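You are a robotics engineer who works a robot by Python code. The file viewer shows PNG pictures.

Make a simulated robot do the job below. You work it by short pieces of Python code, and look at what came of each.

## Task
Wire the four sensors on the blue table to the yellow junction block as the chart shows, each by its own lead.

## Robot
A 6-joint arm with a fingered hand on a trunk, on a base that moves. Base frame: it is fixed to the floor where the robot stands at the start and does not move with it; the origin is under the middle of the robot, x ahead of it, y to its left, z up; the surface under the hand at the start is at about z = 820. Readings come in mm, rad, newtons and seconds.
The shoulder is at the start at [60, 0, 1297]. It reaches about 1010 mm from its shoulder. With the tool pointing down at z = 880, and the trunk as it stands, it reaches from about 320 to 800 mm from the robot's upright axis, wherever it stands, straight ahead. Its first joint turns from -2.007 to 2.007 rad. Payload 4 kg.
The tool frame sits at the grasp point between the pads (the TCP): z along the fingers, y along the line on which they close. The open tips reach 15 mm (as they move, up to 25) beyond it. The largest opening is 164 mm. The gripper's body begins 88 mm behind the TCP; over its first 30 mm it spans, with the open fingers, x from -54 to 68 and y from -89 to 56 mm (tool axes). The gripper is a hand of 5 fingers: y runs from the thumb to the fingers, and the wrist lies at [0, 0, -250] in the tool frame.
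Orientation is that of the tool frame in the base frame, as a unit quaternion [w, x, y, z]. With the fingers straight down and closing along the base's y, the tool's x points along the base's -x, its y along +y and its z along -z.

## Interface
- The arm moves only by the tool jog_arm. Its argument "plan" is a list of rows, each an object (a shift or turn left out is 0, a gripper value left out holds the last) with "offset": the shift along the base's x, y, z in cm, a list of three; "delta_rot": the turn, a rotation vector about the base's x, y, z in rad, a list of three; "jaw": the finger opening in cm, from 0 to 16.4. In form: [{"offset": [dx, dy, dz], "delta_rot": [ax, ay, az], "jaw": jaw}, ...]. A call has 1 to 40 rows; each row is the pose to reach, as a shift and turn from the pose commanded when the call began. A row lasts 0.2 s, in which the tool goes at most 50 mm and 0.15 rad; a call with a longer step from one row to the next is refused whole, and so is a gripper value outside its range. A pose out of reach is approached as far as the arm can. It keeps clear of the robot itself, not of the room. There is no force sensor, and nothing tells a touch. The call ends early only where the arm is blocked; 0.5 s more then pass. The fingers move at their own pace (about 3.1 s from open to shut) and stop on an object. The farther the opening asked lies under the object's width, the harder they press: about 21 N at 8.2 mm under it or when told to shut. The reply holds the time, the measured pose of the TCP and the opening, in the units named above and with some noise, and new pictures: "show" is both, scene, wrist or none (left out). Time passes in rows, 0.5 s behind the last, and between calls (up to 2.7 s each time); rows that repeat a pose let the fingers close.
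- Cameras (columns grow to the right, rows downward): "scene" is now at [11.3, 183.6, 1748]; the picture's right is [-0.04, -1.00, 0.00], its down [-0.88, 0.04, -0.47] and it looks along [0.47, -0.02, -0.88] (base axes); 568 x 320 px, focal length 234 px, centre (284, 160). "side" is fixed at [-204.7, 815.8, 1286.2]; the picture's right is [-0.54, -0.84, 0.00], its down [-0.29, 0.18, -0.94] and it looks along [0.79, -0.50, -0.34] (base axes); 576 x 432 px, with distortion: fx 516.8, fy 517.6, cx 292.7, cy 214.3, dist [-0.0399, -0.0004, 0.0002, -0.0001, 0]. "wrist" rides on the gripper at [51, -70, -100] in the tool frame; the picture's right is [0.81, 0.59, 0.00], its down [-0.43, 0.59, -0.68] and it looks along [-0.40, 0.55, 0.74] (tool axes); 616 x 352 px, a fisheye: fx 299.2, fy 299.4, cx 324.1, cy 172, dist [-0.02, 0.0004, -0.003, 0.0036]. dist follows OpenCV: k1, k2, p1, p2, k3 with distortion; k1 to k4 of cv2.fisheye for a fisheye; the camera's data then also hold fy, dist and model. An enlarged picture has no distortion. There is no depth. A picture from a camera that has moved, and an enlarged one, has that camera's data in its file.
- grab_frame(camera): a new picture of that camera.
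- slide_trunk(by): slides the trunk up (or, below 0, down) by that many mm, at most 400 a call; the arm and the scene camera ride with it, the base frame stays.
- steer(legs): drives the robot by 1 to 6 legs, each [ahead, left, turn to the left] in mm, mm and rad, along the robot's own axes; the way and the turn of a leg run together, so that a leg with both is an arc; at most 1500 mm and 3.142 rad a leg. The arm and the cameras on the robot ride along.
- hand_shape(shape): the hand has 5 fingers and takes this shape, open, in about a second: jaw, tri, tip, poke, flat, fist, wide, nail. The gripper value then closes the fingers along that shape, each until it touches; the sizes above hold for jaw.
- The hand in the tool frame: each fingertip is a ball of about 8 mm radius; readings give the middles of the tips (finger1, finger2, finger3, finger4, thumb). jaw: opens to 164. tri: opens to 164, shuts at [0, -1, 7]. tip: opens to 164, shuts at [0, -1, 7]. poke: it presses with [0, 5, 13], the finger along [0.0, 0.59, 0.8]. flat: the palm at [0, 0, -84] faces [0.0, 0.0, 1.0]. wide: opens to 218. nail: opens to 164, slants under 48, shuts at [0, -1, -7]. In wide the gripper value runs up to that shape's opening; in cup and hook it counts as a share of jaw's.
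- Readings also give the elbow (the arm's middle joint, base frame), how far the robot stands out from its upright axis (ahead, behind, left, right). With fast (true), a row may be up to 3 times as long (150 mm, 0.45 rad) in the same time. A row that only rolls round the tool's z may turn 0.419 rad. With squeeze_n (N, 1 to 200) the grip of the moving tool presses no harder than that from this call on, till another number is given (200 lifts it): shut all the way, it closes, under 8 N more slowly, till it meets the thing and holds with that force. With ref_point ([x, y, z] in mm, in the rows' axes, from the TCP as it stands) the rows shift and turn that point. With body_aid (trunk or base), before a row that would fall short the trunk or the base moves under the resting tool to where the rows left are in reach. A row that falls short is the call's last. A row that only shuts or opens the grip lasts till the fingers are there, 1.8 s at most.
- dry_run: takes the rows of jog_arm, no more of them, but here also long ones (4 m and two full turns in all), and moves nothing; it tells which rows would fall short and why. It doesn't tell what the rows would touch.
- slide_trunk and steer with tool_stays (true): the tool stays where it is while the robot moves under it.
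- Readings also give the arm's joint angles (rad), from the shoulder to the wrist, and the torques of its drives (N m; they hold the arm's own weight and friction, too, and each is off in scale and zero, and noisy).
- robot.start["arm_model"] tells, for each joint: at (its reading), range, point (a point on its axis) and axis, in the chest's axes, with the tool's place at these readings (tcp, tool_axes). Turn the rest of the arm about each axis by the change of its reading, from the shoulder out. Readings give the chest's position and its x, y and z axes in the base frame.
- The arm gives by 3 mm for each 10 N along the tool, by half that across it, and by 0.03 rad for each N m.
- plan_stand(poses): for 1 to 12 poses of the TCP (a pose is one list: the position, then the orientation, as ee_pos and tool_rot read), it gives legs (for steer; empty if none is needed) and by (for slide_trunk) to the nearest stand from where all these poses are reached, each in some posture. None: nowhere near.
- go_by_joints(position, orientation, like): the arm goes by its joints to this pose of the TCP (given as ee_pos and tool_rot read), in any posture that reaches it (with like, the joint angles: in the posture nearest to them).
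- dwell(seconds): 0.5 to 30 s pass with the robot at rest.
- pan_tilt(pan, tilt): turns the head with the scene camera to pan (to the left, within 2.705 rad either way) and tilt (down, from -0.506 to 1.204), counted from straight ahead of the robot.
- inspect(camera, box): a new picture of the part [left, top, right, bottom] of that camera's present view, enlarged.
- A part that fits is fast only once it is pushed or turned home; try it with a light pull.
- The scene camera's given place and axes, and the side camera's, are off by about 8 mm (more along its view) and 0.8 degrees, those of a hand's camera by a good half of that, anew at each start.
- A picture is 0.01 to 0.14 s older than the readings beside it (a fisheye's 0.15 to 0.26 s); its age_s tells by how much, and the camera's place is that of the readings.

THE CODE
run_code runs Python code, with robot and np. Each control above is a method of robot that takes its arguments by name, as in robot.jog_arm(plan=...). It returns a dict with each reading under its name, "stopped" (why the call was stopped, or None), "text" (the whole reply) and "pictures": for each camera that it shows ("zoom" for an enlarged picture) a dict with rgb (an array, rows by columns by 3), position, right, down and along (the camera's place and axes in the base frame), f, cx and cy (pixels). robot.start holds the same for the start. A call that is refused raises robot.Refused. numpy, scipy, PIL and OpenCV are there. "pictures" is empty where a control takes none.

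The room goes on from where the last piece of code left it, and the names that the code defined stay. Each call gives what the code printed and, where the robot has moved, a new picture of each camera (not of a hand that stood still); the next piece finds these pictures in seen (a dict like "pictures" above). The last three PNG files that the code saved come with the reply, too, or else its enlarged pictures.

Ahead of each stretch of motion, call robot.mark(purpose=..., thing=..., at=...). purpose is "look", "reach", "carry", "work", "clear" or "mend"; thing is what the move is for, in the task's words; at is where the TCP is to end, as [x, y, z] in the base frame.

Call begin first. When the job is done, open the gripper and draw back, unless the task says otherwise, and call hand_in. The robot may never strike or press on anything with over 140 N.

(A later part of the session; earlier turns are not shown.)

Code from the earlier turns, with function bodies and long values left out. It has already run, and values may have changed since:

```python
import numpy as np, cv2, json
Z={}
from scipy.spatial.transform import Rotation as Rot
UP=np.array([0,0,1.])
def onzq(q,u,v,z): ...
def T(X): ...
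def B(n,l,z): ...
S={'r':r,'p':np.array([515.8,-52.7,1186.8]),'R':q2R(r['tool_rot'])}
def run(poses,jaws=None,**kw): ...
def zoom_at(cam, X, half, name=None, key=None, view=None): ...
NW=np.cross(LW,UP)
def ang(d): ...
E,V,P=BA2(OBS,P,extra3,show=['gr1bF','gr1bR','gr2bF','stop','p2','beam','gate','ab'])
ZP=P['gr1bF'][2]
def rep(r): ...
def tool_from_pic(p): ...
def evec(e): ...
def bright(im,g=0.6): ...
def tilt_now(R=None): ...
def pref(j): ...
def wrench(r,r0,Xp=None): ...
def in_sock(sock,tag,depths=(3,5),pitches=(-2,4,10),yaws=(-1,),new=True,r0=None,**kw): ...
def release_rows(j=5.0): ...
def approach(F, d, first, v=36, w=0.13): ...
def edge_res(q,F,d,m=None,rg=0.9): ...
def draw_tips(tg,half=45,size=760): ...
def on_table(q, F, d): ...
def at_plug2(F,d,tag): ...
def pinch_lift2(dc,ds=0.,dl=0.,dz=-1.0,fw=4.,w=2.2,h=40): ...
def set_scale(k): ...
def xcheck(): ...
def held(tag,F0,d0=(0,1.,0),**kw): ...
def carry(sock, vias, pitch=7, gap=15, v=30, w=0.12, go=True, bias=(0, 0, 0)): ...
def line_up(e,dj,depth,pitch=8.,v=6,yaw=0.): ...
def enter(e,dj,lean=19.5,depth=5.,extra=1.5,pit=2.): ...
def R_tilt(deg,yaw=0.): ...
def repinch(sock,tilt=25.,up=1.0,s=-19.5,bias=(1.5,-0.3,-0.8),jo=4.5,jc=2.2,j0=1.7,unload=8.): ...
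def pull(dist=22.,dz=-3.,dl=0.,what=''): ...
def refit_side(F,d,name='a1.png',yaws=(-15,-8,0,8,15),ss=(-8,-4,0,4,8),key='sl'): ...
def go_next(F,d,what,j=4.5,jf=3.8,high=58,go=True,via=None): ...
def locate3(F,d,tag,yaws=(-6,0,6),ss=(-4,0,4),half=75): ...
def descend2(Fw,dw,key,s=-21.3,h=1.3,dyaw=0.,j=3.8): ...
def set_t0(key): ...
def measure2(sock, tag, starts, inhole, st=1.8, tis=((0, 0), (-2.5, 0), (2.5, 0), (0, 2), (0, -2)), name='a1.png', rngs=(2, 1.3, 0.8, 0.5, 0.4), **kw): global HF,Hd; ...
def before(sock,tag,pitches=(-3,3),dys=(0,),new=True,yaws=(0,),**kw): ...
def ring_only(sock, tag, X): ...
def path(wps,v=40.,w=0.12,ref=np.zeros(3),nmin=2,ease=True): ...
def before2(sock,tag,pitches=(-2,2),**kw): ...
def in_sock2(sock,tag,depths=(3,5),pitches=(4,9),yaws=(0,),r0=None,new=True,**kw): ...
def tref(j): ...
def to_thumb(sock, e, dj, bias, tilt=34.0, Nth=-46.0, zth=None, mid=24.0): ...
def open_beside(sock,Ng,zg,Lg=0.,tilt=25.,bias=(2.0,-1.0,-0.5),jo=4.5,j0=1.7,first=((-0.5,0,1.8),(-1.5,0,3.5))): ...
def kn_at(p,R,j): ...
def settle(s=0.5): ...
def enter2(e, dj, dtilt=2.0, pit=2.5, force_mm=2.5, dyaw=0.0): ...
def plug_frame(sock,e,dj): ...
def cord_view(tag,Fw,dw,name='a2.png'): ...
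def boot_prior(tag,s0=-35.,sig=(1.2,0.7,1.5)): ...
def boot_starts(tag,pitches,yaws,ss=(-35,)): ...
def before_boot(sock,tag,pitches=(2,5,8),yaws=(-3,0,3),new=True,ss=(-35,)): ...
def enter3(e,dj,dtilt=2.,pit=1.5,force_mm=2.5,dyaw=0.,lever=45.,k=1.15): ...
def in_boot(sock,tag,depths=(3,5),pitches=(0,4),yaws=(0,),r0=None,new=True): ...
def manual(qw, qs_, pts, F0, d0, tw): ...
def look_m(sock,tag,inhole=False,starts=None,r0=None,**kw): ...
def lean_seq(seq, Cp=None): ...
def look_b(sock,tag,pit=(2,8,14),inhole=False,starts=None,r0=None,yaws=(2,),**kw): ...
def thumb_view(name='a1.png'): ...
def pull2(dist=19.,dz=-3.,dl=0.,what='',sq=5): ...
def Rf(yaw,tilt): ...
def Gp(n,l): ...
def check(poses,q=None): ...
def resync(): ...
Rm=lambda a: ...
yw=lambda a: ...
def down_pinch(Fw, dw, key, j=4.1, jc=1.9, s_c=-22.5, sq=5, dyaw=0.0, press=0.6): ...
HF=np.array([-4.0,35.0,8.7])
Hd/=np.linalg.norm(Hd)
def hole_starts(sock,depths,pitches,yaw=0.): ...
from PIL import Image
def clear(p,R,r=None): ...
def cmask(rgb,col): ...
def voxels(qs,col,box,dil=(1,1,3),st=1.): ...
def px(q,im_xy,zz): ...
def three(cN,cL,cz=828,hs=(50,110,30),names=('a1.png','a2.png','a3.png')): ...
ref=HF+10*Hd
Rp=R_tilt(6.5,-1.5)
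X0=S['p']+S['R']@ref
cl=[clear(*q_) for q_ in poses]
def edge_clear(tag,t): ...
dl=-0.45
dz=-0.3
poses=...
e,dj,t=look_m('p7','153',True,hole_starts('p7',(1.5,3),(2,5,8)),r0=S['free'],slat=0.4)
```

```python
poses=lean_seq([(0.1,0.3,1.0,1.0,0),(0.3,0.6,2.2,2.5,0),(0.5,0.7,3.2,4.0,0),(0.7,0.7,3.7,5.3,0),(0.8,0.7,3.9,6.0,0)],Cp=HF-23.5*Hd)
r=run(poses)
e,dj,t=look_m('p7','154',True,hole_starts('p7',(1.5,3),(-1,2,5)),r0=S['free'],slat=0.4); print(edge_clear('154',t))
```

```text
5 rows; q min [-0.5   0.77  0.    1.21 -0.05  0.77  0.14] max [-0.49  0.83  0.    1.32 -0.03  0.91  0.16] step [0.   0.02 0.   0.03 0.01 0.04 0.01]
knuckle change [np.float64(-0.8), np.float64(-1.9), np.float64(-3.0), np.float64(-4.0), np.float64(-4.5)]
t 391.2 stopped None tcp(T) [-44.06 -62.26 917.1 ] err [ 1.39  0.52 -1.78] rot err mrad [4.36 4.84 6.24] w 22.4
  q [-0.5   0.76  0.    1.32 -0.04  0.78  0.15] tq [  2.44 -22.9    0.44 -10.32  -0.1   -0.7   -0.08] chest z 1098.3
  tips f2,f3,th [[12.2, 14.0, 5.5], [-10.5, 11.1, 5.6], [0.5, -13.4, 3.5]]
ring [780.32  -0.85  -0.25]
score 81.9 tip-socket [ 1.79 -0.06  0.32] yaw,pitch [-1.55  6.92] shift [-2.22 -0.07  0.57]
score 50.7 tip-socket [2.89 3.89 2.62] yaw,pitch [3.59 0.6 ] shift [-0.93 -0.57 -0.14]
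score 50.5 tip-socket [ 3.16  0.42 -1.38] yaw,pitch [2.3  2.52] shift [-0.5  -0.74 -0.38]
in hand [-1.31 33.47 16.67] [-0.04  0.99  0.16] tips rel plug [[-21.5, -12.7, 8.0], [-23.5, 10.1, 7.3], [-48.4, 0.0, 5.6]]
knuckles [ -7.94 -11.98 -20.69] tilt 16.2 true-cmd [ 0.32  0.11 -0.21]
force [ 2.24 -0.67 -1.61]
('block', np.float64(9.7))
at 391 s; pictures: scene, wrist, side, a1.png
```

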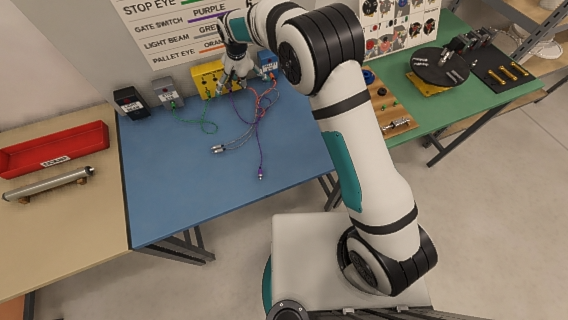

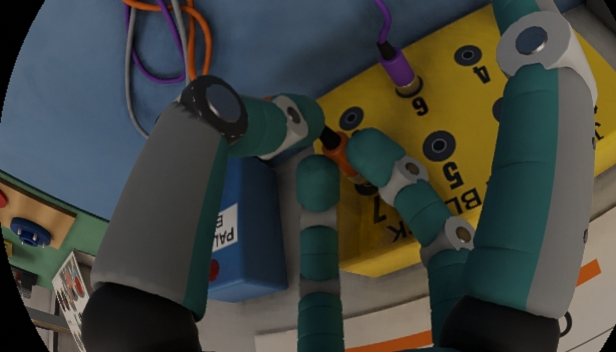

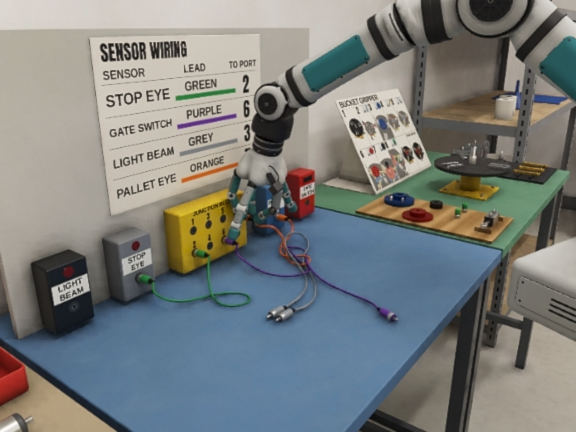

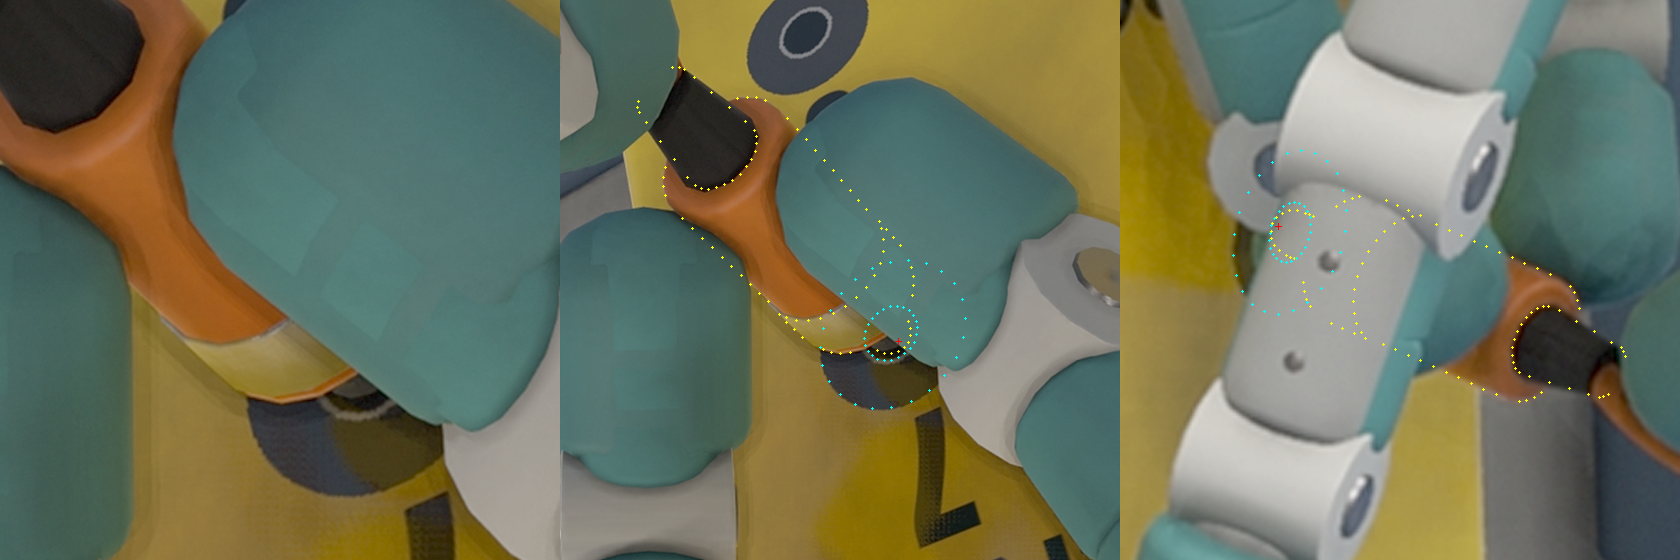

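```python
pa=lean_seq([(0,0,-0.4,-1.5,0),(0,0,-1.0,-4.0,0),(0,0,-1.6,-6.5,0),(-0.5,0,-2.0,-8.0,0),(-3,0,-2.4,-8.5,0),(-8,0,-4,-9,0)],Cp=np.array([0.5,12.5,5.6]))
Sp,SR=S['p'].copy(),S['R'].copy(); S['p'],S['R']=pa[-1]
pb=path([(B(-60,-66,875),R_tilt(4,4)),(B(-76,-63,843),R_tilt(1,11)),(B(-78,-62,835),R_tilt(0,12))],v=20,w=0.08,ref=np.array([0.5,12.5,5.6]))
S['p'],S['R']=Sp,SR
poses=pa+pb; check(poses); cl=[clear(*q_) for q_ in poses]; print(cl); assert min(c[1] for c in cl)>2
robot.mark(purpose='mend',thing='orange plug that slid in the pinch: set it down to grip anew',at=poses[-1][0].tolist())
r=run(poses)
qs3=three(-80,-62,830,hs=(40,90,26))
```

```text
6 rows; q min [-0.5   0.78  0.    1.14 -0.04  0.81  0.13] max [-0.49  0.86  0.    1.29 -0.02  1.01  0.16] step [0.   0.03 0.   0.06 0.01 0.07 0.01]
knuckle change [np.float64(1.3), np.float64(3.5), np.float64(5.7), np.float64(6.5), np.float64(4.4), np.float64(-0.2)]
13 rows; q min [-0.5   0.78  0.    1.14 -0.04  0.81 -0.08] max [-0.49  0.94  0.    1.29  0.    1.01  0.16] step [0.   0.03 0.   0.06 0.01 0.07 0.06]
[('block', np.float64(9.0)), ('block', np.float64(7.3)), ('block', np.float64(5.1)), ('block', np.float64(4.2)), ('block', np.float64(6.1)), ('block', np.float64(10.3)), ('block', np.float64(13.0)), ('block', np.float64(20.0)), ('plug_p6', np.float64(16.3)), ('plug_p6', np.float64(8.7)), ('plug_p6', np.float64(5.1)), ('plug_p6', np.float64(1.8)), ('plug_p6', np.float64(1.4))]
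Traceback (most recent call last):
  File "code347", line 5, in <module>
    poses=pa+pb; check(poses); cl=[clear(*q_) for q_ in poses]; print(cl); assert min(c[1] for c in cl)>2
                                                                                  ^^^^^^^^^^^^^^^^^^^^^^^
AssertionError
at 391 s; pictures: none, as the robot has not moved
```

```python
S['p'],S['R']=pa[-1]
pb=path([(B(-64,-67,875),R_tilt(4,2)),(B(-82,-64,843),R_tilt(1,8)),(B(-85,-63,835),R_tilt(0,9))],v=20,w=0.08,ref=np.array([0.5,12.5,5.6]))
S['p'],S['R']=Sp,SR
poses=pa+pb; check(poses); cl=[clear(*q_) for q_ in poses]; print(min(c[1] for c in cl)); assert min(c[1] for c in cl)>2
robot.mark(purpose='mend',thing='orange plug that slid in the pinch: set it down to grip anew',at=poses[-1][0].tolist())
r=run(poses)
qs3=three(-80,-62,830,hs=(40,90,26))
```

```text
13 rows; q min [-0.5   0.78  0.    1.14 -0.04  0.81 -0.03] max [-0.49  0.91  0.    1.29  0.    1.01  0.16] step [0.   0.03 0.   0.06 0.01 0.07 0.05]
4.2
t 394.3 stopped None tcp(T) [-94.87 -66.46 840.7 ] err [ 2.39 -1.01  0.1 ] rot err mrad [-6.19  1.28 -1.61] w 21.0
  q [-0.49  0.91  0.    1.25 -0.    0.98 -0.03] tq [  1.24 -22.98   0.63  -9.73   0.06   0.04  -0.1 ] chest z 1098.3
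  tips f2,f3,th [[11.3, 15.3, 5.5], [-9.6, 14.5, 5.7], [0.2, -17.5, 6.3]]
at 394 s; pictures: scene, wrist, side, a1.png, a2.png, a3.png
```

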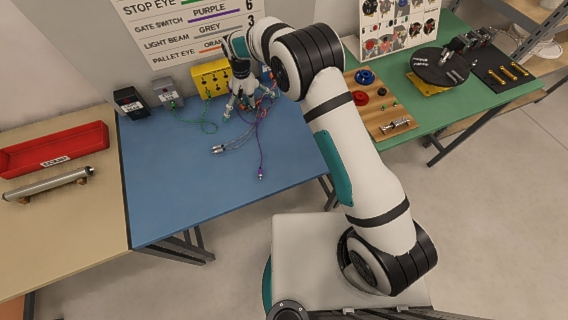

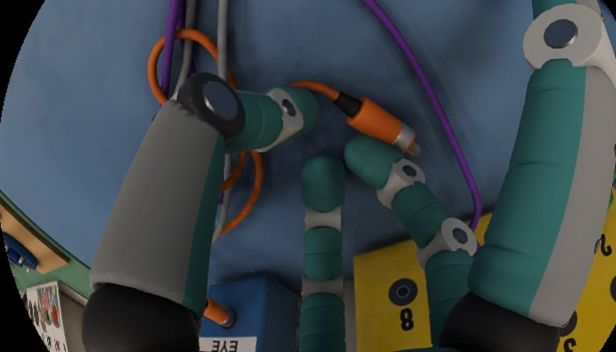

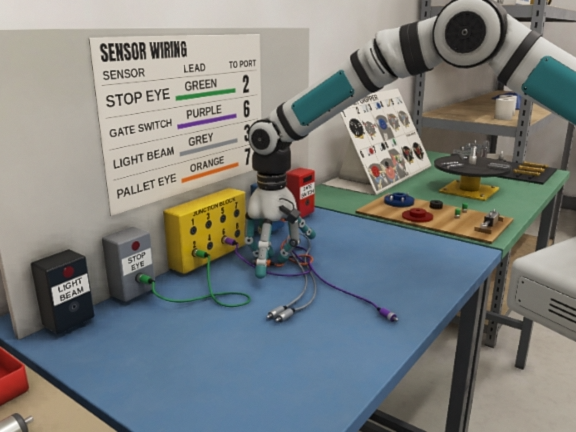

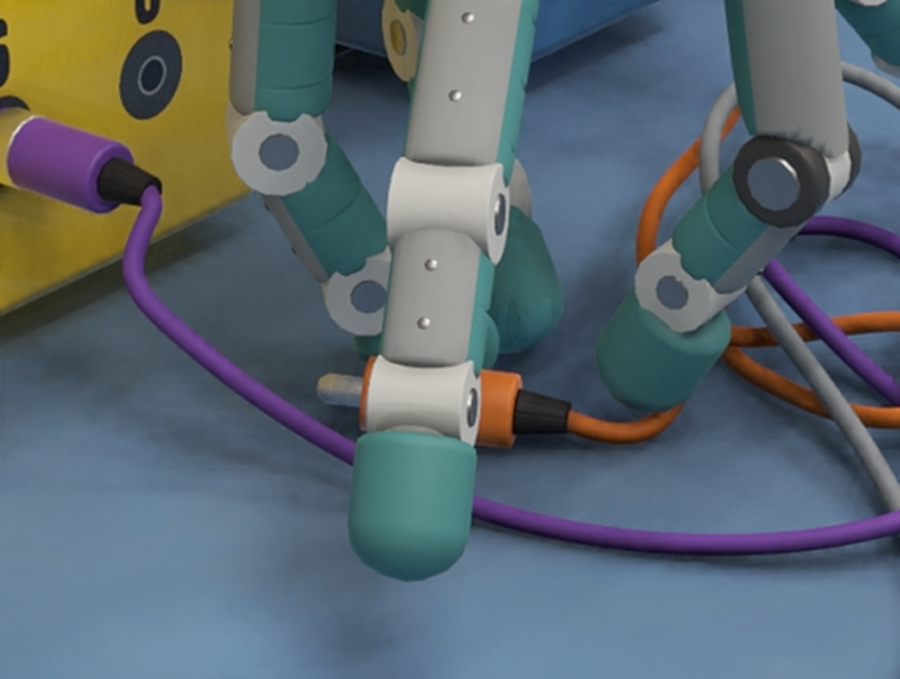

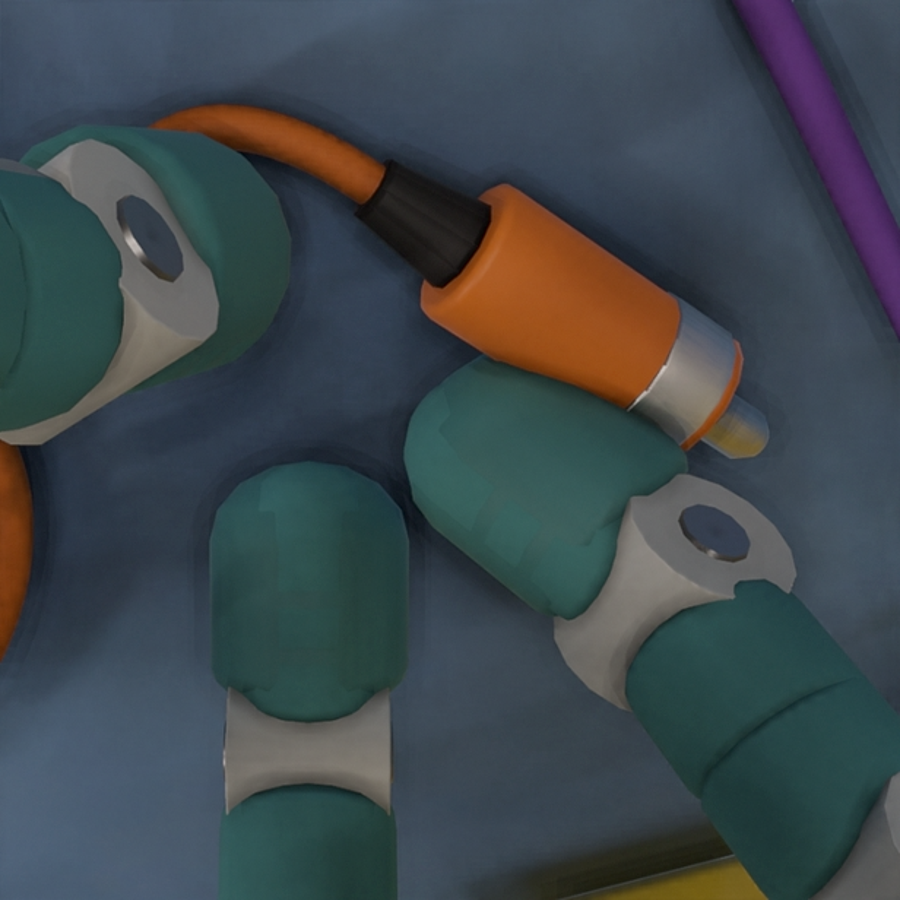

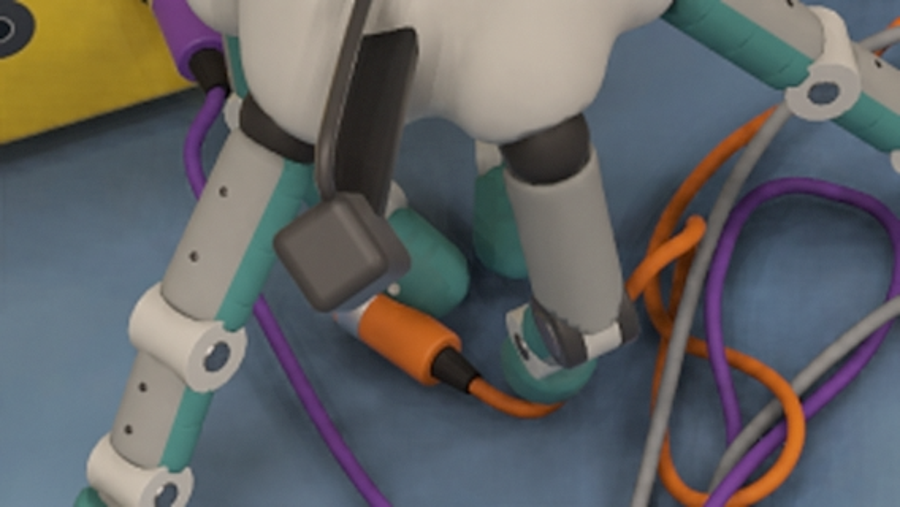

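```python
keys=[k for k in S.keys() if k[0]=='r' and k[1:2].isdigit()]
for k in keys:
    r=S[k]
    if r.get('shape')!='tri' or r['width']>27: continue
    p=np.array(r['ee_pos']); R=Rot.from_quat(np.roll(r['tool_rot'],-1)).as_matrix()
    ft=np.array(r['fingertips']); prr=(ft[1]+ft[2])/2
    print(k,r['time_s'],'pair',np.round(T(p+R@prr)),'tilt',round(tilt_now(R)),'w',r['width'],'a',round((ft[1,0]-ft[2,0])/2,1),'py,pz',prr[1:].round(1),'th',ft[4],'f1',round(np.hypot(*ft[0,:2])))
```

```text
0.6 -6.  -1.7] f1 108
r57 149.1 pair [-365.   30.  833.] tilt 0 w 23.2 a 11.0 py,pz [7.8 2.2] th [-0.6 -6.  -1.7] f1 108
r58 150.2 pair [-366.   40.  829.] tilt 0 w 22.5 a 12.9 py,pz [17.   6.9] th [ -0.5 -19.7   7.6] f1 118
r59 151.9 pair [-366.   38.  868.] tilt 0 w 22.4 a 12.0 py,pz [15.4  7. ] th [ -0.1 -19.    7.5] f1 118
r60 156.6 pair [-49. -22. 862.] tilt 8 w 21.6 a 12.4 py,pz [15.4  7.1] th [ -0.1 -19.    7.5] f1 118
r61 157.8 pair [-37. -21. 864.] tilt 9 w 21.5 a 12.1 py,pz [14.8  7. ] th [ -0.1 -19.    7.5] f1 118
r62 159.8 pair [-31. -21. 868.] tilt 19 w 21.9 a 11.0 py,pz [14.4  5.6] th [ -0.1 -19.    7.5] f1 118
r63 161.9 pair [-24. -21. 870.] tilt 23 w 18.7 a 11.6 py,pz [8.6 4.6] th [ -0.1 -19.    7.5] f1 98
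r64 163.4 pair [-20. -19. 879.] tilt 28 w 17.7 a 7.8 py,pz [11.   4.7] th [  0.8 -24.9   8.9] f1 104
r65 164.9 pair [-18. -21. 884.] tilt 34 w 17.0 a 9.8 py,pz [12.4  7.1] th [ -0.1 -19.1   7.4] f1 120
r67 176.1 pair [-26. -21. 862.] tilt 25 w 22.3 a 12.7 py,pz [7. 3.] th [  0.  -13.    2.3] f1 94
r68 177.2 pair [-25. -21. 867.] tilt 24 w 22.3 a 11.6 py,pz [7.  3.2] th [  0.  -13.    2.3] f1 94
r69 178.9 pair [-34. -20. 865.] tilt 25 w 17.1 a 11.0 py,pz [14.4  7.6] th [  0.1 -17.6   5.4] f1 114
r72 186.9 pair [-230. -281.  832.] tilt 0 w 23.3 a 9.0 py,pz [11.2  3.6] th [ -0.2 -14.    3.2] f1 99
r76 192.6 pair [-237. -268.  831.] tilt -2 w 23.1 a 12.7 py,pz [13.9  5.8] th [ -0.5 -16.8   4.5] f1 105
r77 195.0 pair [-201. -298.  866.] tilt -2 w 21.7 a 12.2 py,pz [15.3  7.2] th [ -0.3 -19.3   7.8] f1 115
r78 198.7 pair [ -47. -200.  861.] tilt 8 w 22.5 a 11.0 py,pz [15.8  6.8] th [ -0.3 -19.3   7.8] f1 115
r79 199.2 pair [ -48. -199.  862.] tilt 8 w 22.8 a 11.5 py,pz [15.   6.1] th [ -0.3 -19.3   7.8] f1 115
r80 200.3 pair [ -34. -201.  859.] tilt 8 w 22.3 a 11.3 py,pz [15.4  6.8] th [ -0.3 -19.3   7.8] f1 115
r81 201.2 pair [ -35. -200.  860.] tilt 9 w 22.3 a 10.7 py,pz [15.3  7.1] th [ -0.3 -19.3   7.8] f1 115
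r82 203.5 pair [ -29. -199.  867.] tilt 13 w 21.2 a 10.6 py,pz [13.8  6.4] th [ -0.1 -20.9   6.5] f1 115
r83 206.2 pair [ -28. -200.  877.] tilt 34 w 19.4 a 7.6 py,pz [10.   4.2] th [  0.2 -15.    4.6] f1 108
r85 211.1 pair [ -30. -202.  855.] tilt 22 w 22.0 a 11.1 py,pz [15.3  7. ] th [  0.6 -19.1   5.7] f1 118
r86 211.1 pair [ -30. -202.  855.] tilt 22 w 22.0 a 11.1 py,pz [15.3  7. ] th [  0.6 -19.1   5.7] f1 118
r88 214.5 pair [ -40. -200.  830.] tilt 1 w 26.5 a 13.5 py,pz [15.2  5.6] th [  0.4 -18.6   5.4] f1 116
r89 216.5 pair [ -40. -199.  863.] tilt 11 w 24.3 a 13.6 py,pz [14.6  6.4] th [ -0.2 -16.4   5. ] f1 103
r90 217.0 pair [ -40. -199.  863.] tilt 11 w 24.3 a 13.6 py,pz [14.6  6.4] th [ -0.2 -16.4   5. ] f1 103
r91 219.3 pair [ -24. -201.  868.] tilt 13 w 20.8 a 11.0 py,pz [16.8  7. ] th [  0.1 -20.    7.4] f1 118
r93 223.9 pair [ -36. -202.  854.] tilt 11 w 23.1 a 13.0 py,pz [11.1  5.5] th [  0.7 -11.5   2.5] f1 99
r94 225.3 pair [ -29. -202.  854.] tilt 11 w 22.2 a 12.6 py,pz [17.4  7.1] th [  0.1 -19.1   7.1] f1 118
r97 232.1 pair [ -54. -203.  829.] tilt 0 w 18.5 a 11.2 py,pz [13.5  7.2] th [  0.2 -16.3   6.5] f1 119
r98 235.3 pair [ -57. -198.  864.] tilt 5 w 17.8 a 10.4 py,pz [9.6 5.1] th [  0.4 -11.8   4.6] f1 99
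r99 235.3 pair [ -57. -198.  864.] tilt 5 w 17.8 a 10.4 py,pz [9.6 5.1] th [  0.4 -11.8   4.6] f1 99
r100 237.1 pair [ -49. -200.  866.] tilt 8 w 17.8 a 10.4 py,pz [9.6 5.1] th [  0.4 -11.8   4.6] f1 99
r101 239.6 pair [ -37. -199.  865.] tilt 11 w 13.1 a 9.4 py,pz [12.2  6.4] th [  0.1 -14.8   6.9] f1 118
r101b 239.6 pair [ -37. -199.  865.] tilt 11 w 13.1 a 9.4 py,pz [12.2  6.4] th [  0.1 -14.8   6.9] f1 118
r101c 239.6 pair [ -37. -199.  865.] tilt 11 w 13.1 a 9.4 py,pz [12.2  6.4] th [  0.1 -14.8   6.9] f1 118
r103 244.7 pair [ -33. -198.  846.] tilt 20 w 22.5 a 12.7 py,pz [16.4  7.8] th [ -0.2 -18.6   5.8] f1 118
r104 246.7 pair [ -37. -198.  858.] tilt 10 w 22.7 a 13.0 py,pz [15.6  7.2] th [ -0.2 -18.6   5.8] f1 118
r105 249.1 pair [ -31. -201.  862.] tilt 15 w 22.6 a 12.1 py,pz [14.8  7.3] th [ -0.2 -18.6   5.8] f1 118
r106 252.2 pair [ -23. -200.  862.] tilt 24 w 18.4 a 12.1 py,pz [15.   7.5] th [  0.3 -16.7   6.5] f1 119
r107 254.7 pair [ -29. -200.  858.] tilt 31 w 10.2 a 7.9 py,pz [5.4 3.9] th [-0.3 -5.8  2.5] f1 96
r108 256.7 pair [ -24. -201.  860.] tilt 25 w 24.4 a 12.2 py,pz [16.   6.8] th [  0.4 -20.    5.6] f1 118
r109 259.4 pair [ -28. -200.  861.] tilt 29 w 20.2 a 10.8 py,pz [14.4  7.4] th [ -0.5 -18.1   5.8] f1 118
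r110 259.4 pair [ -28. -200.  861.] tilt 29 w 20.2 a 10.8 py,pz [14.4  7.4] th [ -0.5 -18.1   5.8] f1 118
r112 264.6 pair [ -44. -202.  828.] tilt 0 w 16.8 a 10.1 py,pz [9.5 5.2] th [ -0.4 -12.4   3.7] f1 101
r113 267.0 pair [ -55. -201.  864.] tilt 12 w 11.7 a 9.6 py,pz [8.2 5.5] th [-0.7 -9.8  4.4] f1 101
r114 269.0 pair [ -45. -201.  863.] tilt 7 w 9.5 a 8.1 py,pz [10.8  6.8] th [ -0.6 -13.5   6.6] f1 119
r115 269.0 pair [ -45. -201.  863.] tilt 7 w 9.5 a 8.1 py,pz [10.8  6.8] th [ -0.6 -13.5   6.6] f1 119
r116 272.6 pair [ -69. -199.  830.] tilt -1 w 18.6 a 9.6 py,pz [12.   5.6] th [ -0.4 -14.3   5. ] f1 107
r118 276.8 pair [ -54. -204.  830.] tilt -1 w 26.7 a 13.2 py,pz [14.8  6. ] th [ -0.3 -18.    5.8] f1 107
r120 282.5 pair [ -38. -201.  862.] tilt 8 w 22.3 a 12.3 py,pz [15.2  6.2] th [ -0.5 -19.6   6.8] f1 118
r121 284.2 pair [ -35. -199.  862.] tilt 8 w 22.1 a 12.2 py,pz [15.5  6.6] th [ -0.5 -19.6   6.8] f1 118
r122 286.5 pair [ -31. -202.  866.] tilt 13 w 20.7 a 11.8 py,pz [15.5  7. ] th [ -0.5 -19.6   6.8] f1 118
r123 288.4 pair [ -30. -200.  870.] tilt 23 w 20.9 a 11.7 py,pz [15.   6.9] th [ -0.5 -19.6   6.8] f1 118
r124 295.1 pair [ -29. -200.  869.] tilt 23 w 20.8 a 11.0 py,pz [11.  6.] th [  0.  -15.8   5. ] f1 110
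r125 296.9 pair [ -26. -200.  871.] tilt 23 w 20.8 a 11.2 py,pz [9.5 4.8] th [ -0.1 -16.9   6.6] f1 110
r126 298.9 pair [ -23. -198.  871.] tilt 25 w 21.0 a 11.6 py,pz [9.6 5.3] th [ -0.6 -18.4   6. ] f1 100
r127 300.5 pair [ -22. -200.  873.] tilt 28 w 21.0 a 11.3 py,pz [9. 5.] th [  0.  -15.7   4.8] f1 100
r128 302.6 pair [ -32. -201.  872.] tilt 29 w 19.6 a 11.0 py,pz [12.   6.5] th [  0.1 -13.8   3.9] f1 108
r131 312.1 pair [-169. -267.  834.] tilt 8 w 22.0 a 12.0 py,pz [15.8  6.3] th [  0.  -18.4   7.2] f1 119
r134 319.4 pair [-167. -266.  829.] tilt 11 w 20.5 a 13.1 py,pz [11.4  6. ] th [ -0.5 -15.6   4.8] f1 106
r135b 322.2 pair [-178. -350.  828.] tilt 4 w 20.5 a 11.7 py,pz [15.1  7.4] th [ -0.8 -17.7   6.6] f1 119
r137 329.3 pair [-179. -323.  828.] tilt 0 w 25.4 a 13.0 py,pz [14.8  5.8] th [  0.1 -15.7   4.7] f1 104
r138 335.1 pair [ -91. -117.  910.] tilt 6 w 21.8 a 11.0 py,pz [14.8  6.2] th [ -0.2 -19.    6.2] f1 117
r141 344.8 pair [ -97. -307.  829.] tilt -1 w 24.7 a 12.8 py,pz [14.2  6. ] th [ -0.2 -15.1   4.1] f1 100
r142 351.2 pair [-120.   34.  856.] tilt -1 w 22.7 a 12.2 py,pz [12.7  5.7] th [  0.2 -12.4   4.5] f1 94
r143 354.4 pair [-43. -62. 910.] tilt 7 w 19.9 a 11.8 py,pz [14.4  7.6] th [  0.8 -17.4   6.5] f1 119
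r144 356.5 pair [-34. -62. 910.] tilt 7 w 18.0 a 10.9 py,pz [14.2  6.9] th [  0.  -17.3   7. ] f1 119
r145 358.5 pair [-32. -63. 915.] tilt 11 w 18.9 a 10.1 py,pz [14.6  6.9] th [  0.  -16.9   6. ] f1 119
r146 363.4 pair [-120.   37.  833.] tilt 1 w 18.9 a 10.4 py,pz [13.8  6.4] th [  0.1 -17.4   7.5] f1 119
r147 371.6 pair [-125.  -99.  854.] tilt 0 w 0.0 a 5.5 py,pz [ 4.2 10. ] th [-0.1 -7.3  9.5] f1 94
r149 378.6 pair [-108.  -57.  830.] tilt -1 w 23.2 a 13.0 py,pz [13.8  5.8] th [ -0.3 -15.2   4.1] f1 98
r150 383.4 pair [-101.   28.  868.] tilt -1 w 22.3 a 12.6 py,pz [12.9  6. ] th [  0.1 -14.1   3.9] f1 98
r151 386.8 pair [-43. -64. 911.] tilt 6 w 22.3 a 12.6 py,pz [12.9  6. ] th [  0.1 -14.1   3.9] f1 98
r152 388.2 pair [-35. -61. 910.] tilt 9 w 22.3 a 12.6 py,pz [12.9  6. ] th [  0.1 -14.1   3.9] f1 98
r153 389.8 pair [-33. -63. 912.] tilt 10 w 22.3 a 12.5 py,pz [11.3  5.7] th [  0.1 -14.1   3.9] f1 98
r154 391.2 pair [-30. -61. 915.] tilt 16 w 22.4 a 11.4 py,pz [12.6  5.6] th [  0.5 -13.4   3.5] f1 98
at 394 s; pictures: none, as the robot has not moved
```

```python
k=max(qs3[1]['rgb'].shape[:2])/900
a=onzq(qs3[1],750*k,440*k,ZP); b=onzq(qs3[1],375*k,188*k,ZP); d=(a-b)/np.linalg.norm(a-b); F=a-10*d; print(T(a),T(b),ang(d))
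Fw,dw=locate3(F,d,'155'); yw=ang(dw)[0]
j=3.9; Xh=Fw-20*dw; Xh[2]=829+17; X0=S['p']+S['R']@pref(j)
poses=path([(X0+evec((-2,-1,12)),R_tilt(0,10)),(0.5*(X0+Xh)+14*UP,Rf(0.5*(10+yw-16),0)),(Xh,Rf(yw-16,0.5))],v=9,w=0.1,ref=pref(j))
check(poses); cl=[clear(*q_,r=S['r148']) for q_ in poses]; print(cl)
```

```text
[-66.26 -31.94 827.47] [-110.09  -54.38  827.47] [27.11  0.  ]
score 33 free dz 2.2
wrist [-76.12 -36.19 827.47] [29.12  0.  ] rel guess [-0.71 -0.71  0.  ] picture-command [ 1.46 -1.02  0.52] picture-reading [-0.93 -0.    0.42]
7 rows; q min [-0.52  0.85  0.    1.25 -0.    0.95 -0.08] max [-0.49  0.9   0.    1.34  0.    1.   -0.04] step [0.01 0.02 0.   0.02 0.   0.02 0.01]
[('plug_p6', np.float64(4.3)), ('plug_p6', np.float64(8.0)), ('plug_p6', np.float64(12.4)), ('plug_p6', np.float64(17.3)), ('plug_p6', np.float64(21.4)), ('plug_p6', np.float64(23.6)), ('plug_p6', np.float64(24.2))]
at 394 s; pictures: a1.png
```

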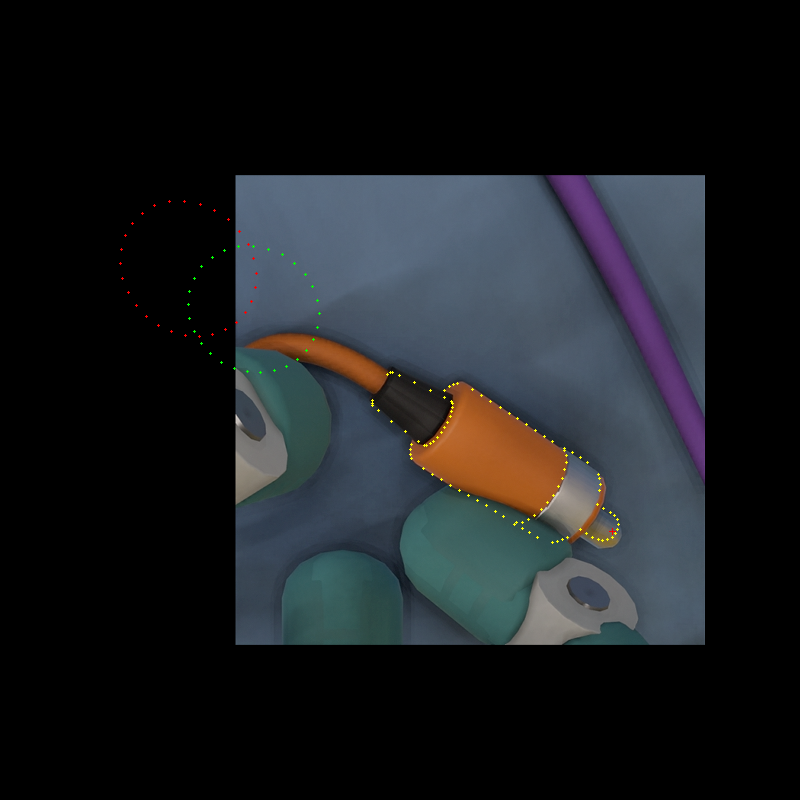

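```python
robot.mark(purpose='reach',thing='orange plug for port 7',at=poses[-1][0].tolist())
r=run(poses,[None,None,j]+[None]*(len(poses)-3),squeeze_n=8)
Fw,dw=locate3(Fw,dw,'156',yaws=(-8,0,8),ss=(-4,0,4))
z_=zoom_at('side',Fw-45*dw,40,None); Image.fromarray(bright(z_['rgb'],0.8)).save('a2.png')
```

```text
t 396.0 stopped None tcp(T) [-114.23  -50.97  852.7 ] err [ 0.99 -0.02  0.09] rot err mrad [-7.71  1.93  4.33] w 39.4
  q [-0.52  0.84  0.    1.34 -0.    0.96 -0.08] tq [  2.22 -22.08   0.26  -9.32   0.02   0.03  -0.09] chest z 1098.3
  tips f2,f3,th [[15.7, 22.1, 6.3], [-16.3, 22.3, 6.0], [0.0, -27.7, 6.0]]
score 56 free dz 0.4
wrist [-83.72 -35.03 827.47] [24.18  0.  ] rel guess [-6.07 -4.71  0.  ] picture-command [0.75 0.75 0.8 ] picture-reading [-0.23  0.77  0.7 ]
at 396 s; pictures: scene, wrist, side, a1.png, a2.png
```

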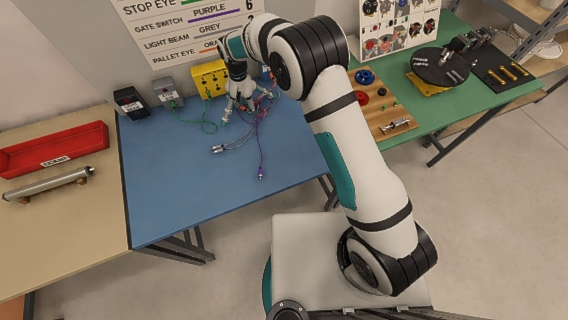

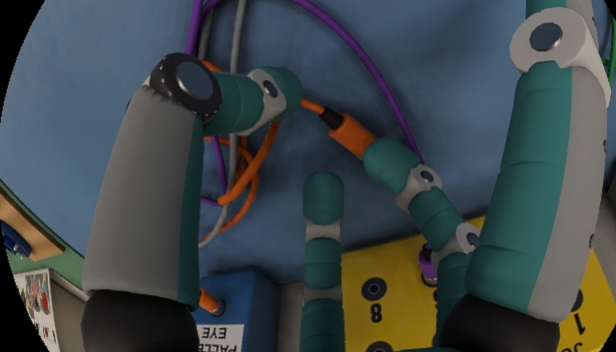

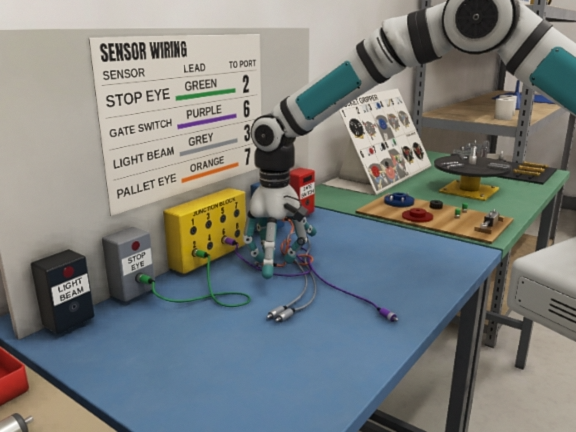

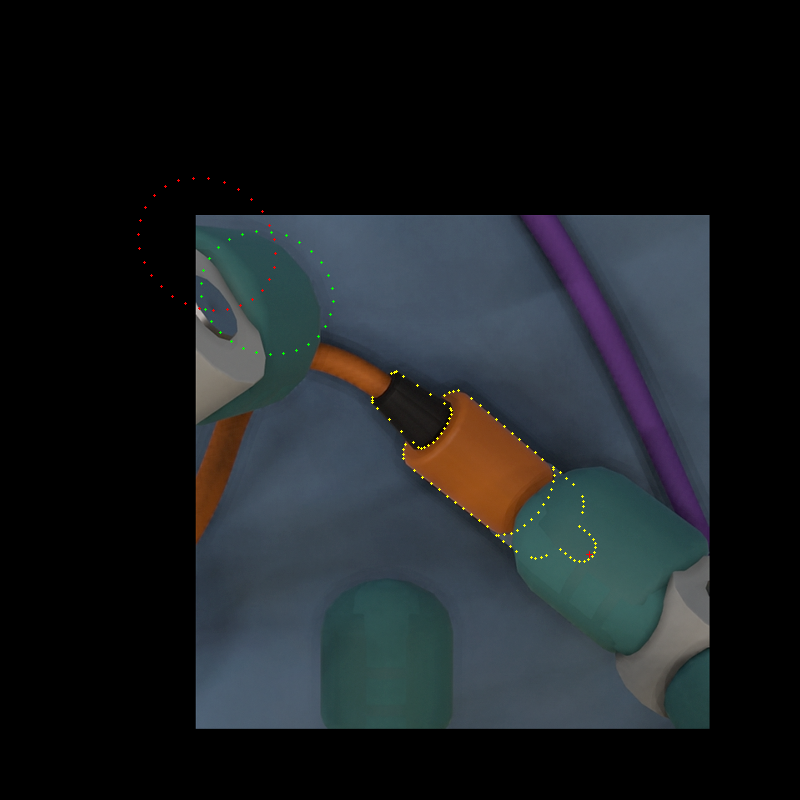

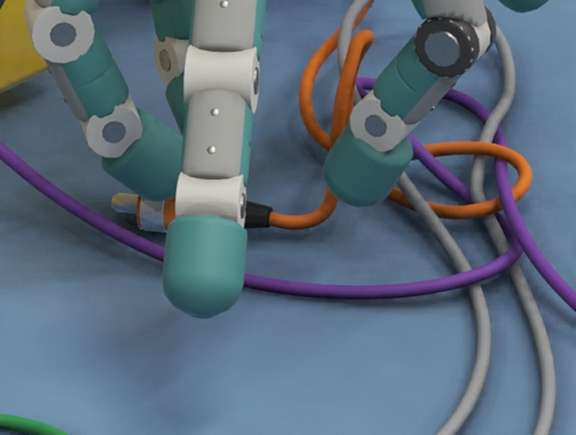

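```python
r=down_pinch(Fw,dw,'w156',j=3.9,jc=2.2,s_c=-22.0,sq=4,dyaw=-3.5)
Fw2,dw2=at_plug2(Fw,Rot.from_rotvec(UP*np.radians(-8)).apply(dw),'157')
thumb_view('a2.png')
```

```text
move [ -7.7   -5.74 -17.9 ]
7 rows; q min [-0.53  0.83  0.    1.36  0.    0.9  -0.03] max [-0.52  0.85  0.    1.38  0.    0.93 -0.01] step [0.   0.01 0.   0.02 0.   0.02 0.03]
t 397.8 stopped None tcp(T) [-123.66  -48.77  835.  ] err [ 1.19 -1.24  0.3 ] rot err mrad [-0.21  2.8   0.95] w 31.4
  q [-0.52  0.84  0.    1.38  0.    0.91 -0.01] tq [  1.82 -21.27   0.44  -8.72  -0.16  -0.01  -0.05] chest z 1098.3
  tips f2,f3,th [[12.8, 17.3, 6.2], [-14.4, 18.7, 6.3], [0.4, -20.7, 5.4]]
score 22 free dz 5.1
tips rel plug (s,right,up) [[-25.6, -12.9, 0.7], [-30.1, 13.9, 0.7], [-65.4, -8.9, 1.4]] in hand [ 5.65 45.09  7.01] [0.21 0.98 0.  ]
reading: tips rel side estimate [[-23.5, -8.7, 1.5], [-25.2, 18.5, 1.3], [-62.7, -0.7, 2.0]]
at 401 s; pictures: scene, wrist, side, a1.png, a2.png
```

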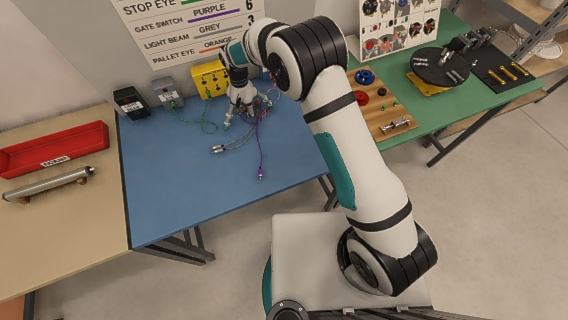

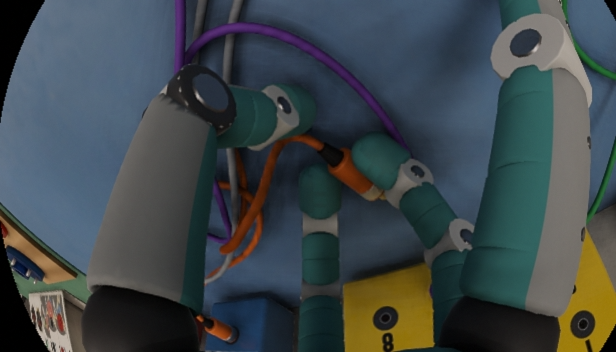

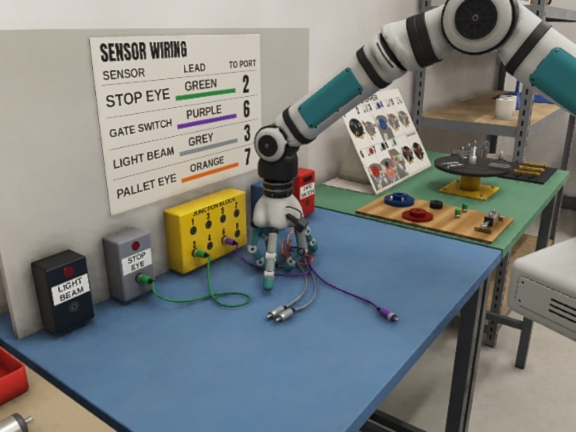

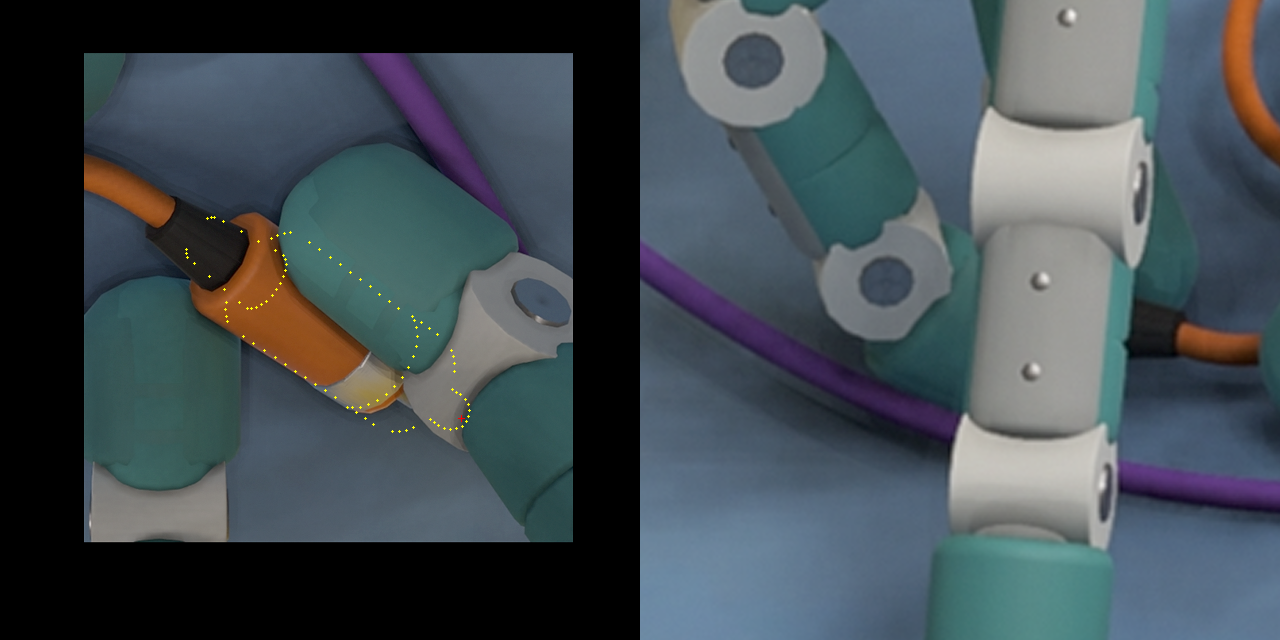

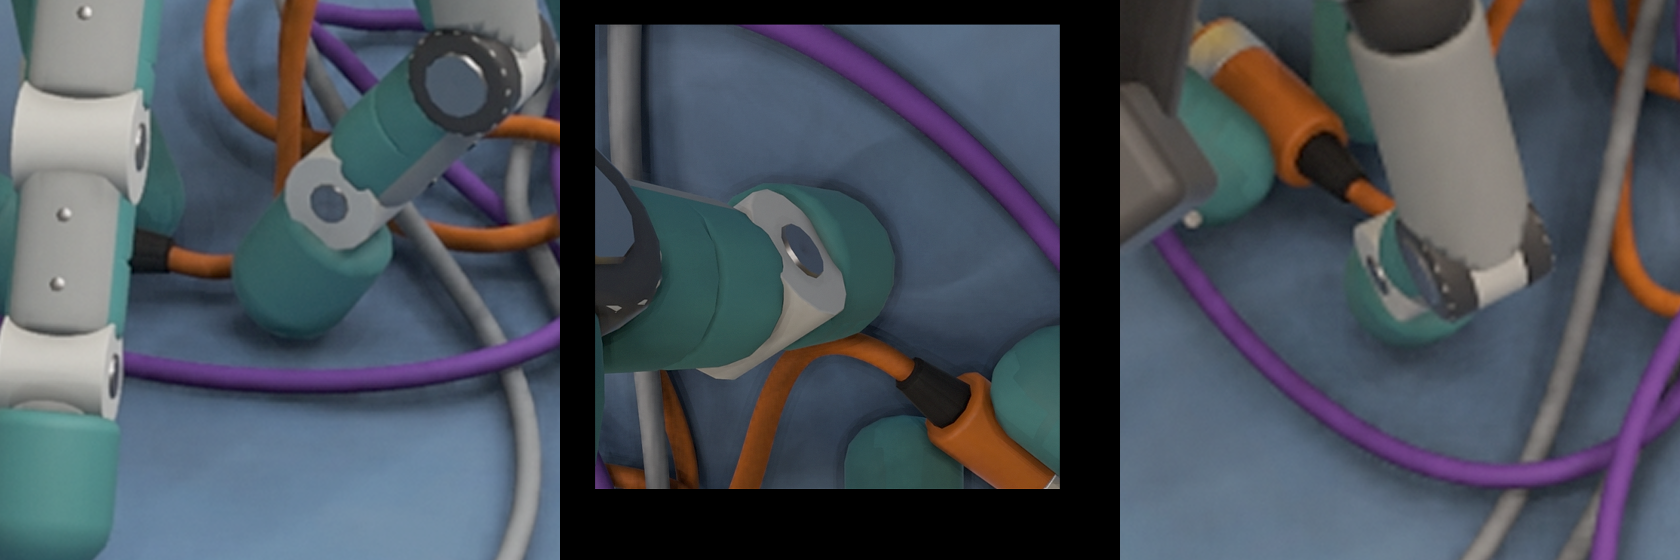

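```python
rr=robot.grab_frame(camera='wrist'); print([k for k in rr.keys()])
if 'fingertips' in rr: rep(rr)
else: settle()
Fw2,dw2=at_plug2(Fw-2*dw,Rot.from_rotvec(UP*np.radians(-3)).apply(dw),'158')
```

```text
['stopped', 'text', 'taken', 'pictures']
t 403.4 stopped None tcp(T) [-124.53  -48.22  835.1 ] err [ 0.33 -0.7   0.4 ] rot err mrad [-0.21  2.8   0.95] w 30.6
  q [-0.52  0.84  0.    1.38  0.    0.91 -0.01] tq [  1.5  -22.27   0.46  -8.51  -0.03  -0.05  -0.01] chest z 1098.3
  tips f2,f3,th [[13.2, 16.5, 5.1], [-13.6, 15.8, 5.8], [0.6, -19.3, 3.7]]
score 54 free dz 0.2
tips rel plug (s,right,up) [[-20.3, -14.3, 1.9], [-25.7, 12.0, 1.2], [-57.8, -8.1, 3.3]] in hand [ 2.69 39.    7.07] [0.17 0.98 0.  ]
reading: tips rel side estimate [[-22.0, -12.2, 2.7], [-28.0, 13.9, 1.9], [-59.6, -7.0, 3.8]]
at 406 s; pictures: scene, wrist, side, a1.png
```

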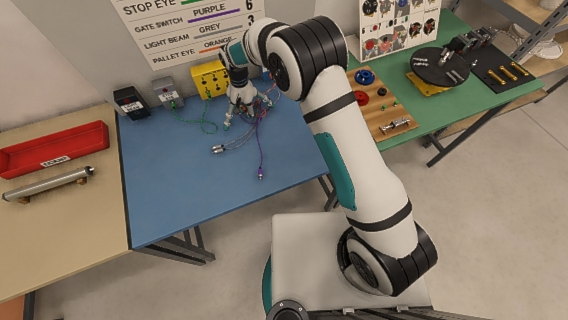

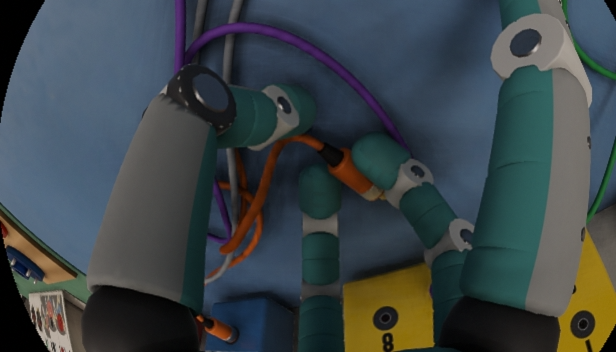

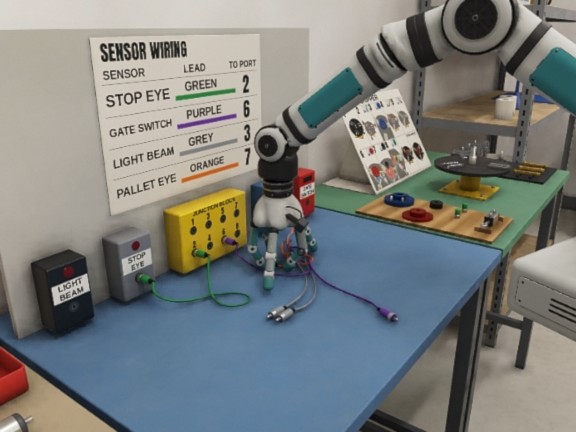

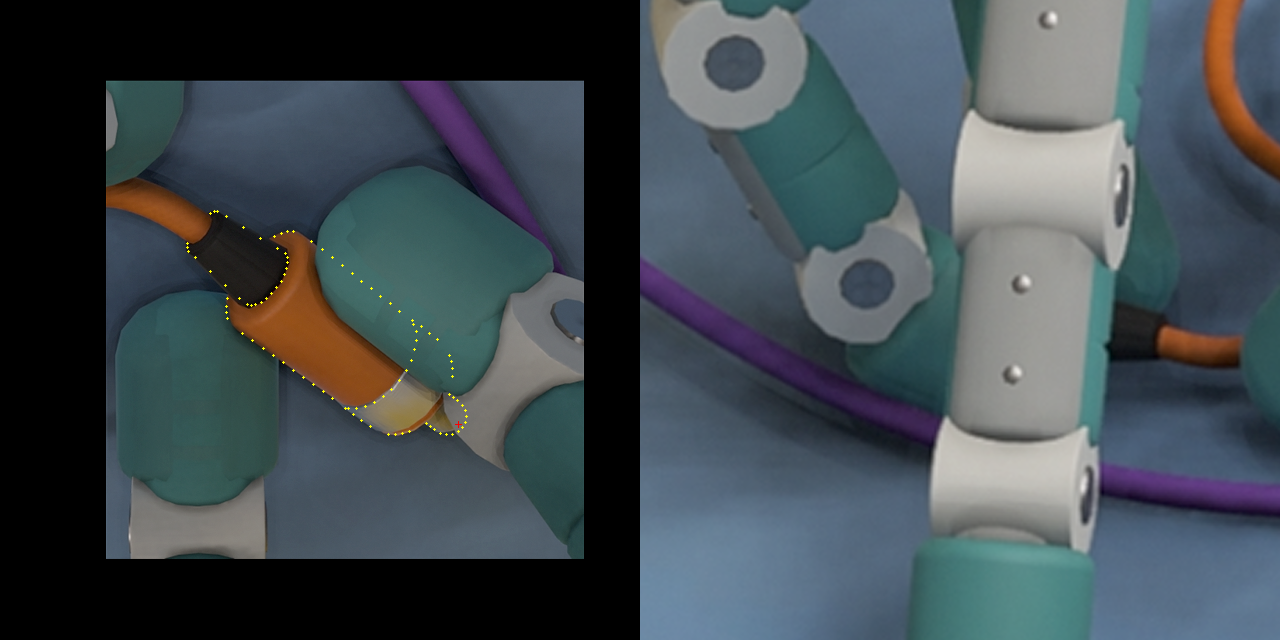

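```python
p0=S['p'].copy(); R0=S['R']
poses=[(p0+evec(v),R0) for v in ((0,0,0.8),(0,0,1.6),(0,0,2.6),(0,-0.5,5),(1,-2,11),(3,-5,20),(5,-8,29),(5.5,-8.5,31))]
robot.mark(purpose='carry',thing='orange plug to port 7',at=(P['p7']-48*NW+4*UP).tolist())
r=run(poses); settle()
held('159',HF,Hd)
thumb_view('a2.png')
```

```text
t 407.5 stopped None tcp(T) [-119.68  -55.74  866.9 ] err [-0.32  0.29  1.2 ] rot err mrad [-2.94  2.06  0.94] w 30.7
  q [-0.51  0.81  0.    1.36  0.    0.97 -0.02] tq [  1.63 -21.6    0.22 -10.28  -0.08   0.03  -0.06] chest z 1098.3
  tips f2,f3,th [[13.2, 16.5, 5.1], [-13.6, 15.8, 5.8], [0.6, -19.3, 3.7]]
t 408.1 stopped None tcp(T) [-119.96  -55.63  866.4 ] err [-0.6  0.4  0.7] rot err mrad [0.77 4.54 3.69] w 30.7
  q [-0.51  0.81  0.    1.36  0.    0.97 -0.02] tq [  1.75 -22.27   0.23  -9.07  -0.01   0.    -0.07] chest z 1098.3
  tips f2,f3,th [[13.2, 16.5, 5.1], [-13.6, 15.8, 5.8], [0.6, -19.3, 3.7]]
score 27.3 in hand [-5.99 29.36 20.94] [-0.12  0.96  0.25] shift [0.81 1.4  0.83]
score 26.6 in hand [ 9.21  9.75 -9.52] [-0.12  0.97  0.23] shift [  0.09  13.19 -16.06]
score 24.8 in hand [-5.19 30.22 19.91] [-0.1   0.97  0.24] shift [0.11 0.57 0.07]
tips rel plug [[-18.6, -17.4, 11.6], [-15.9, 9.2, 11.5], [-51.8, -0.5, 4.5]] plug [-90.12 -55.49 845.59] [  2.58 -14.28]
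at 411 s; pictures: scene, wrist, side, a1.png, a2.png
```

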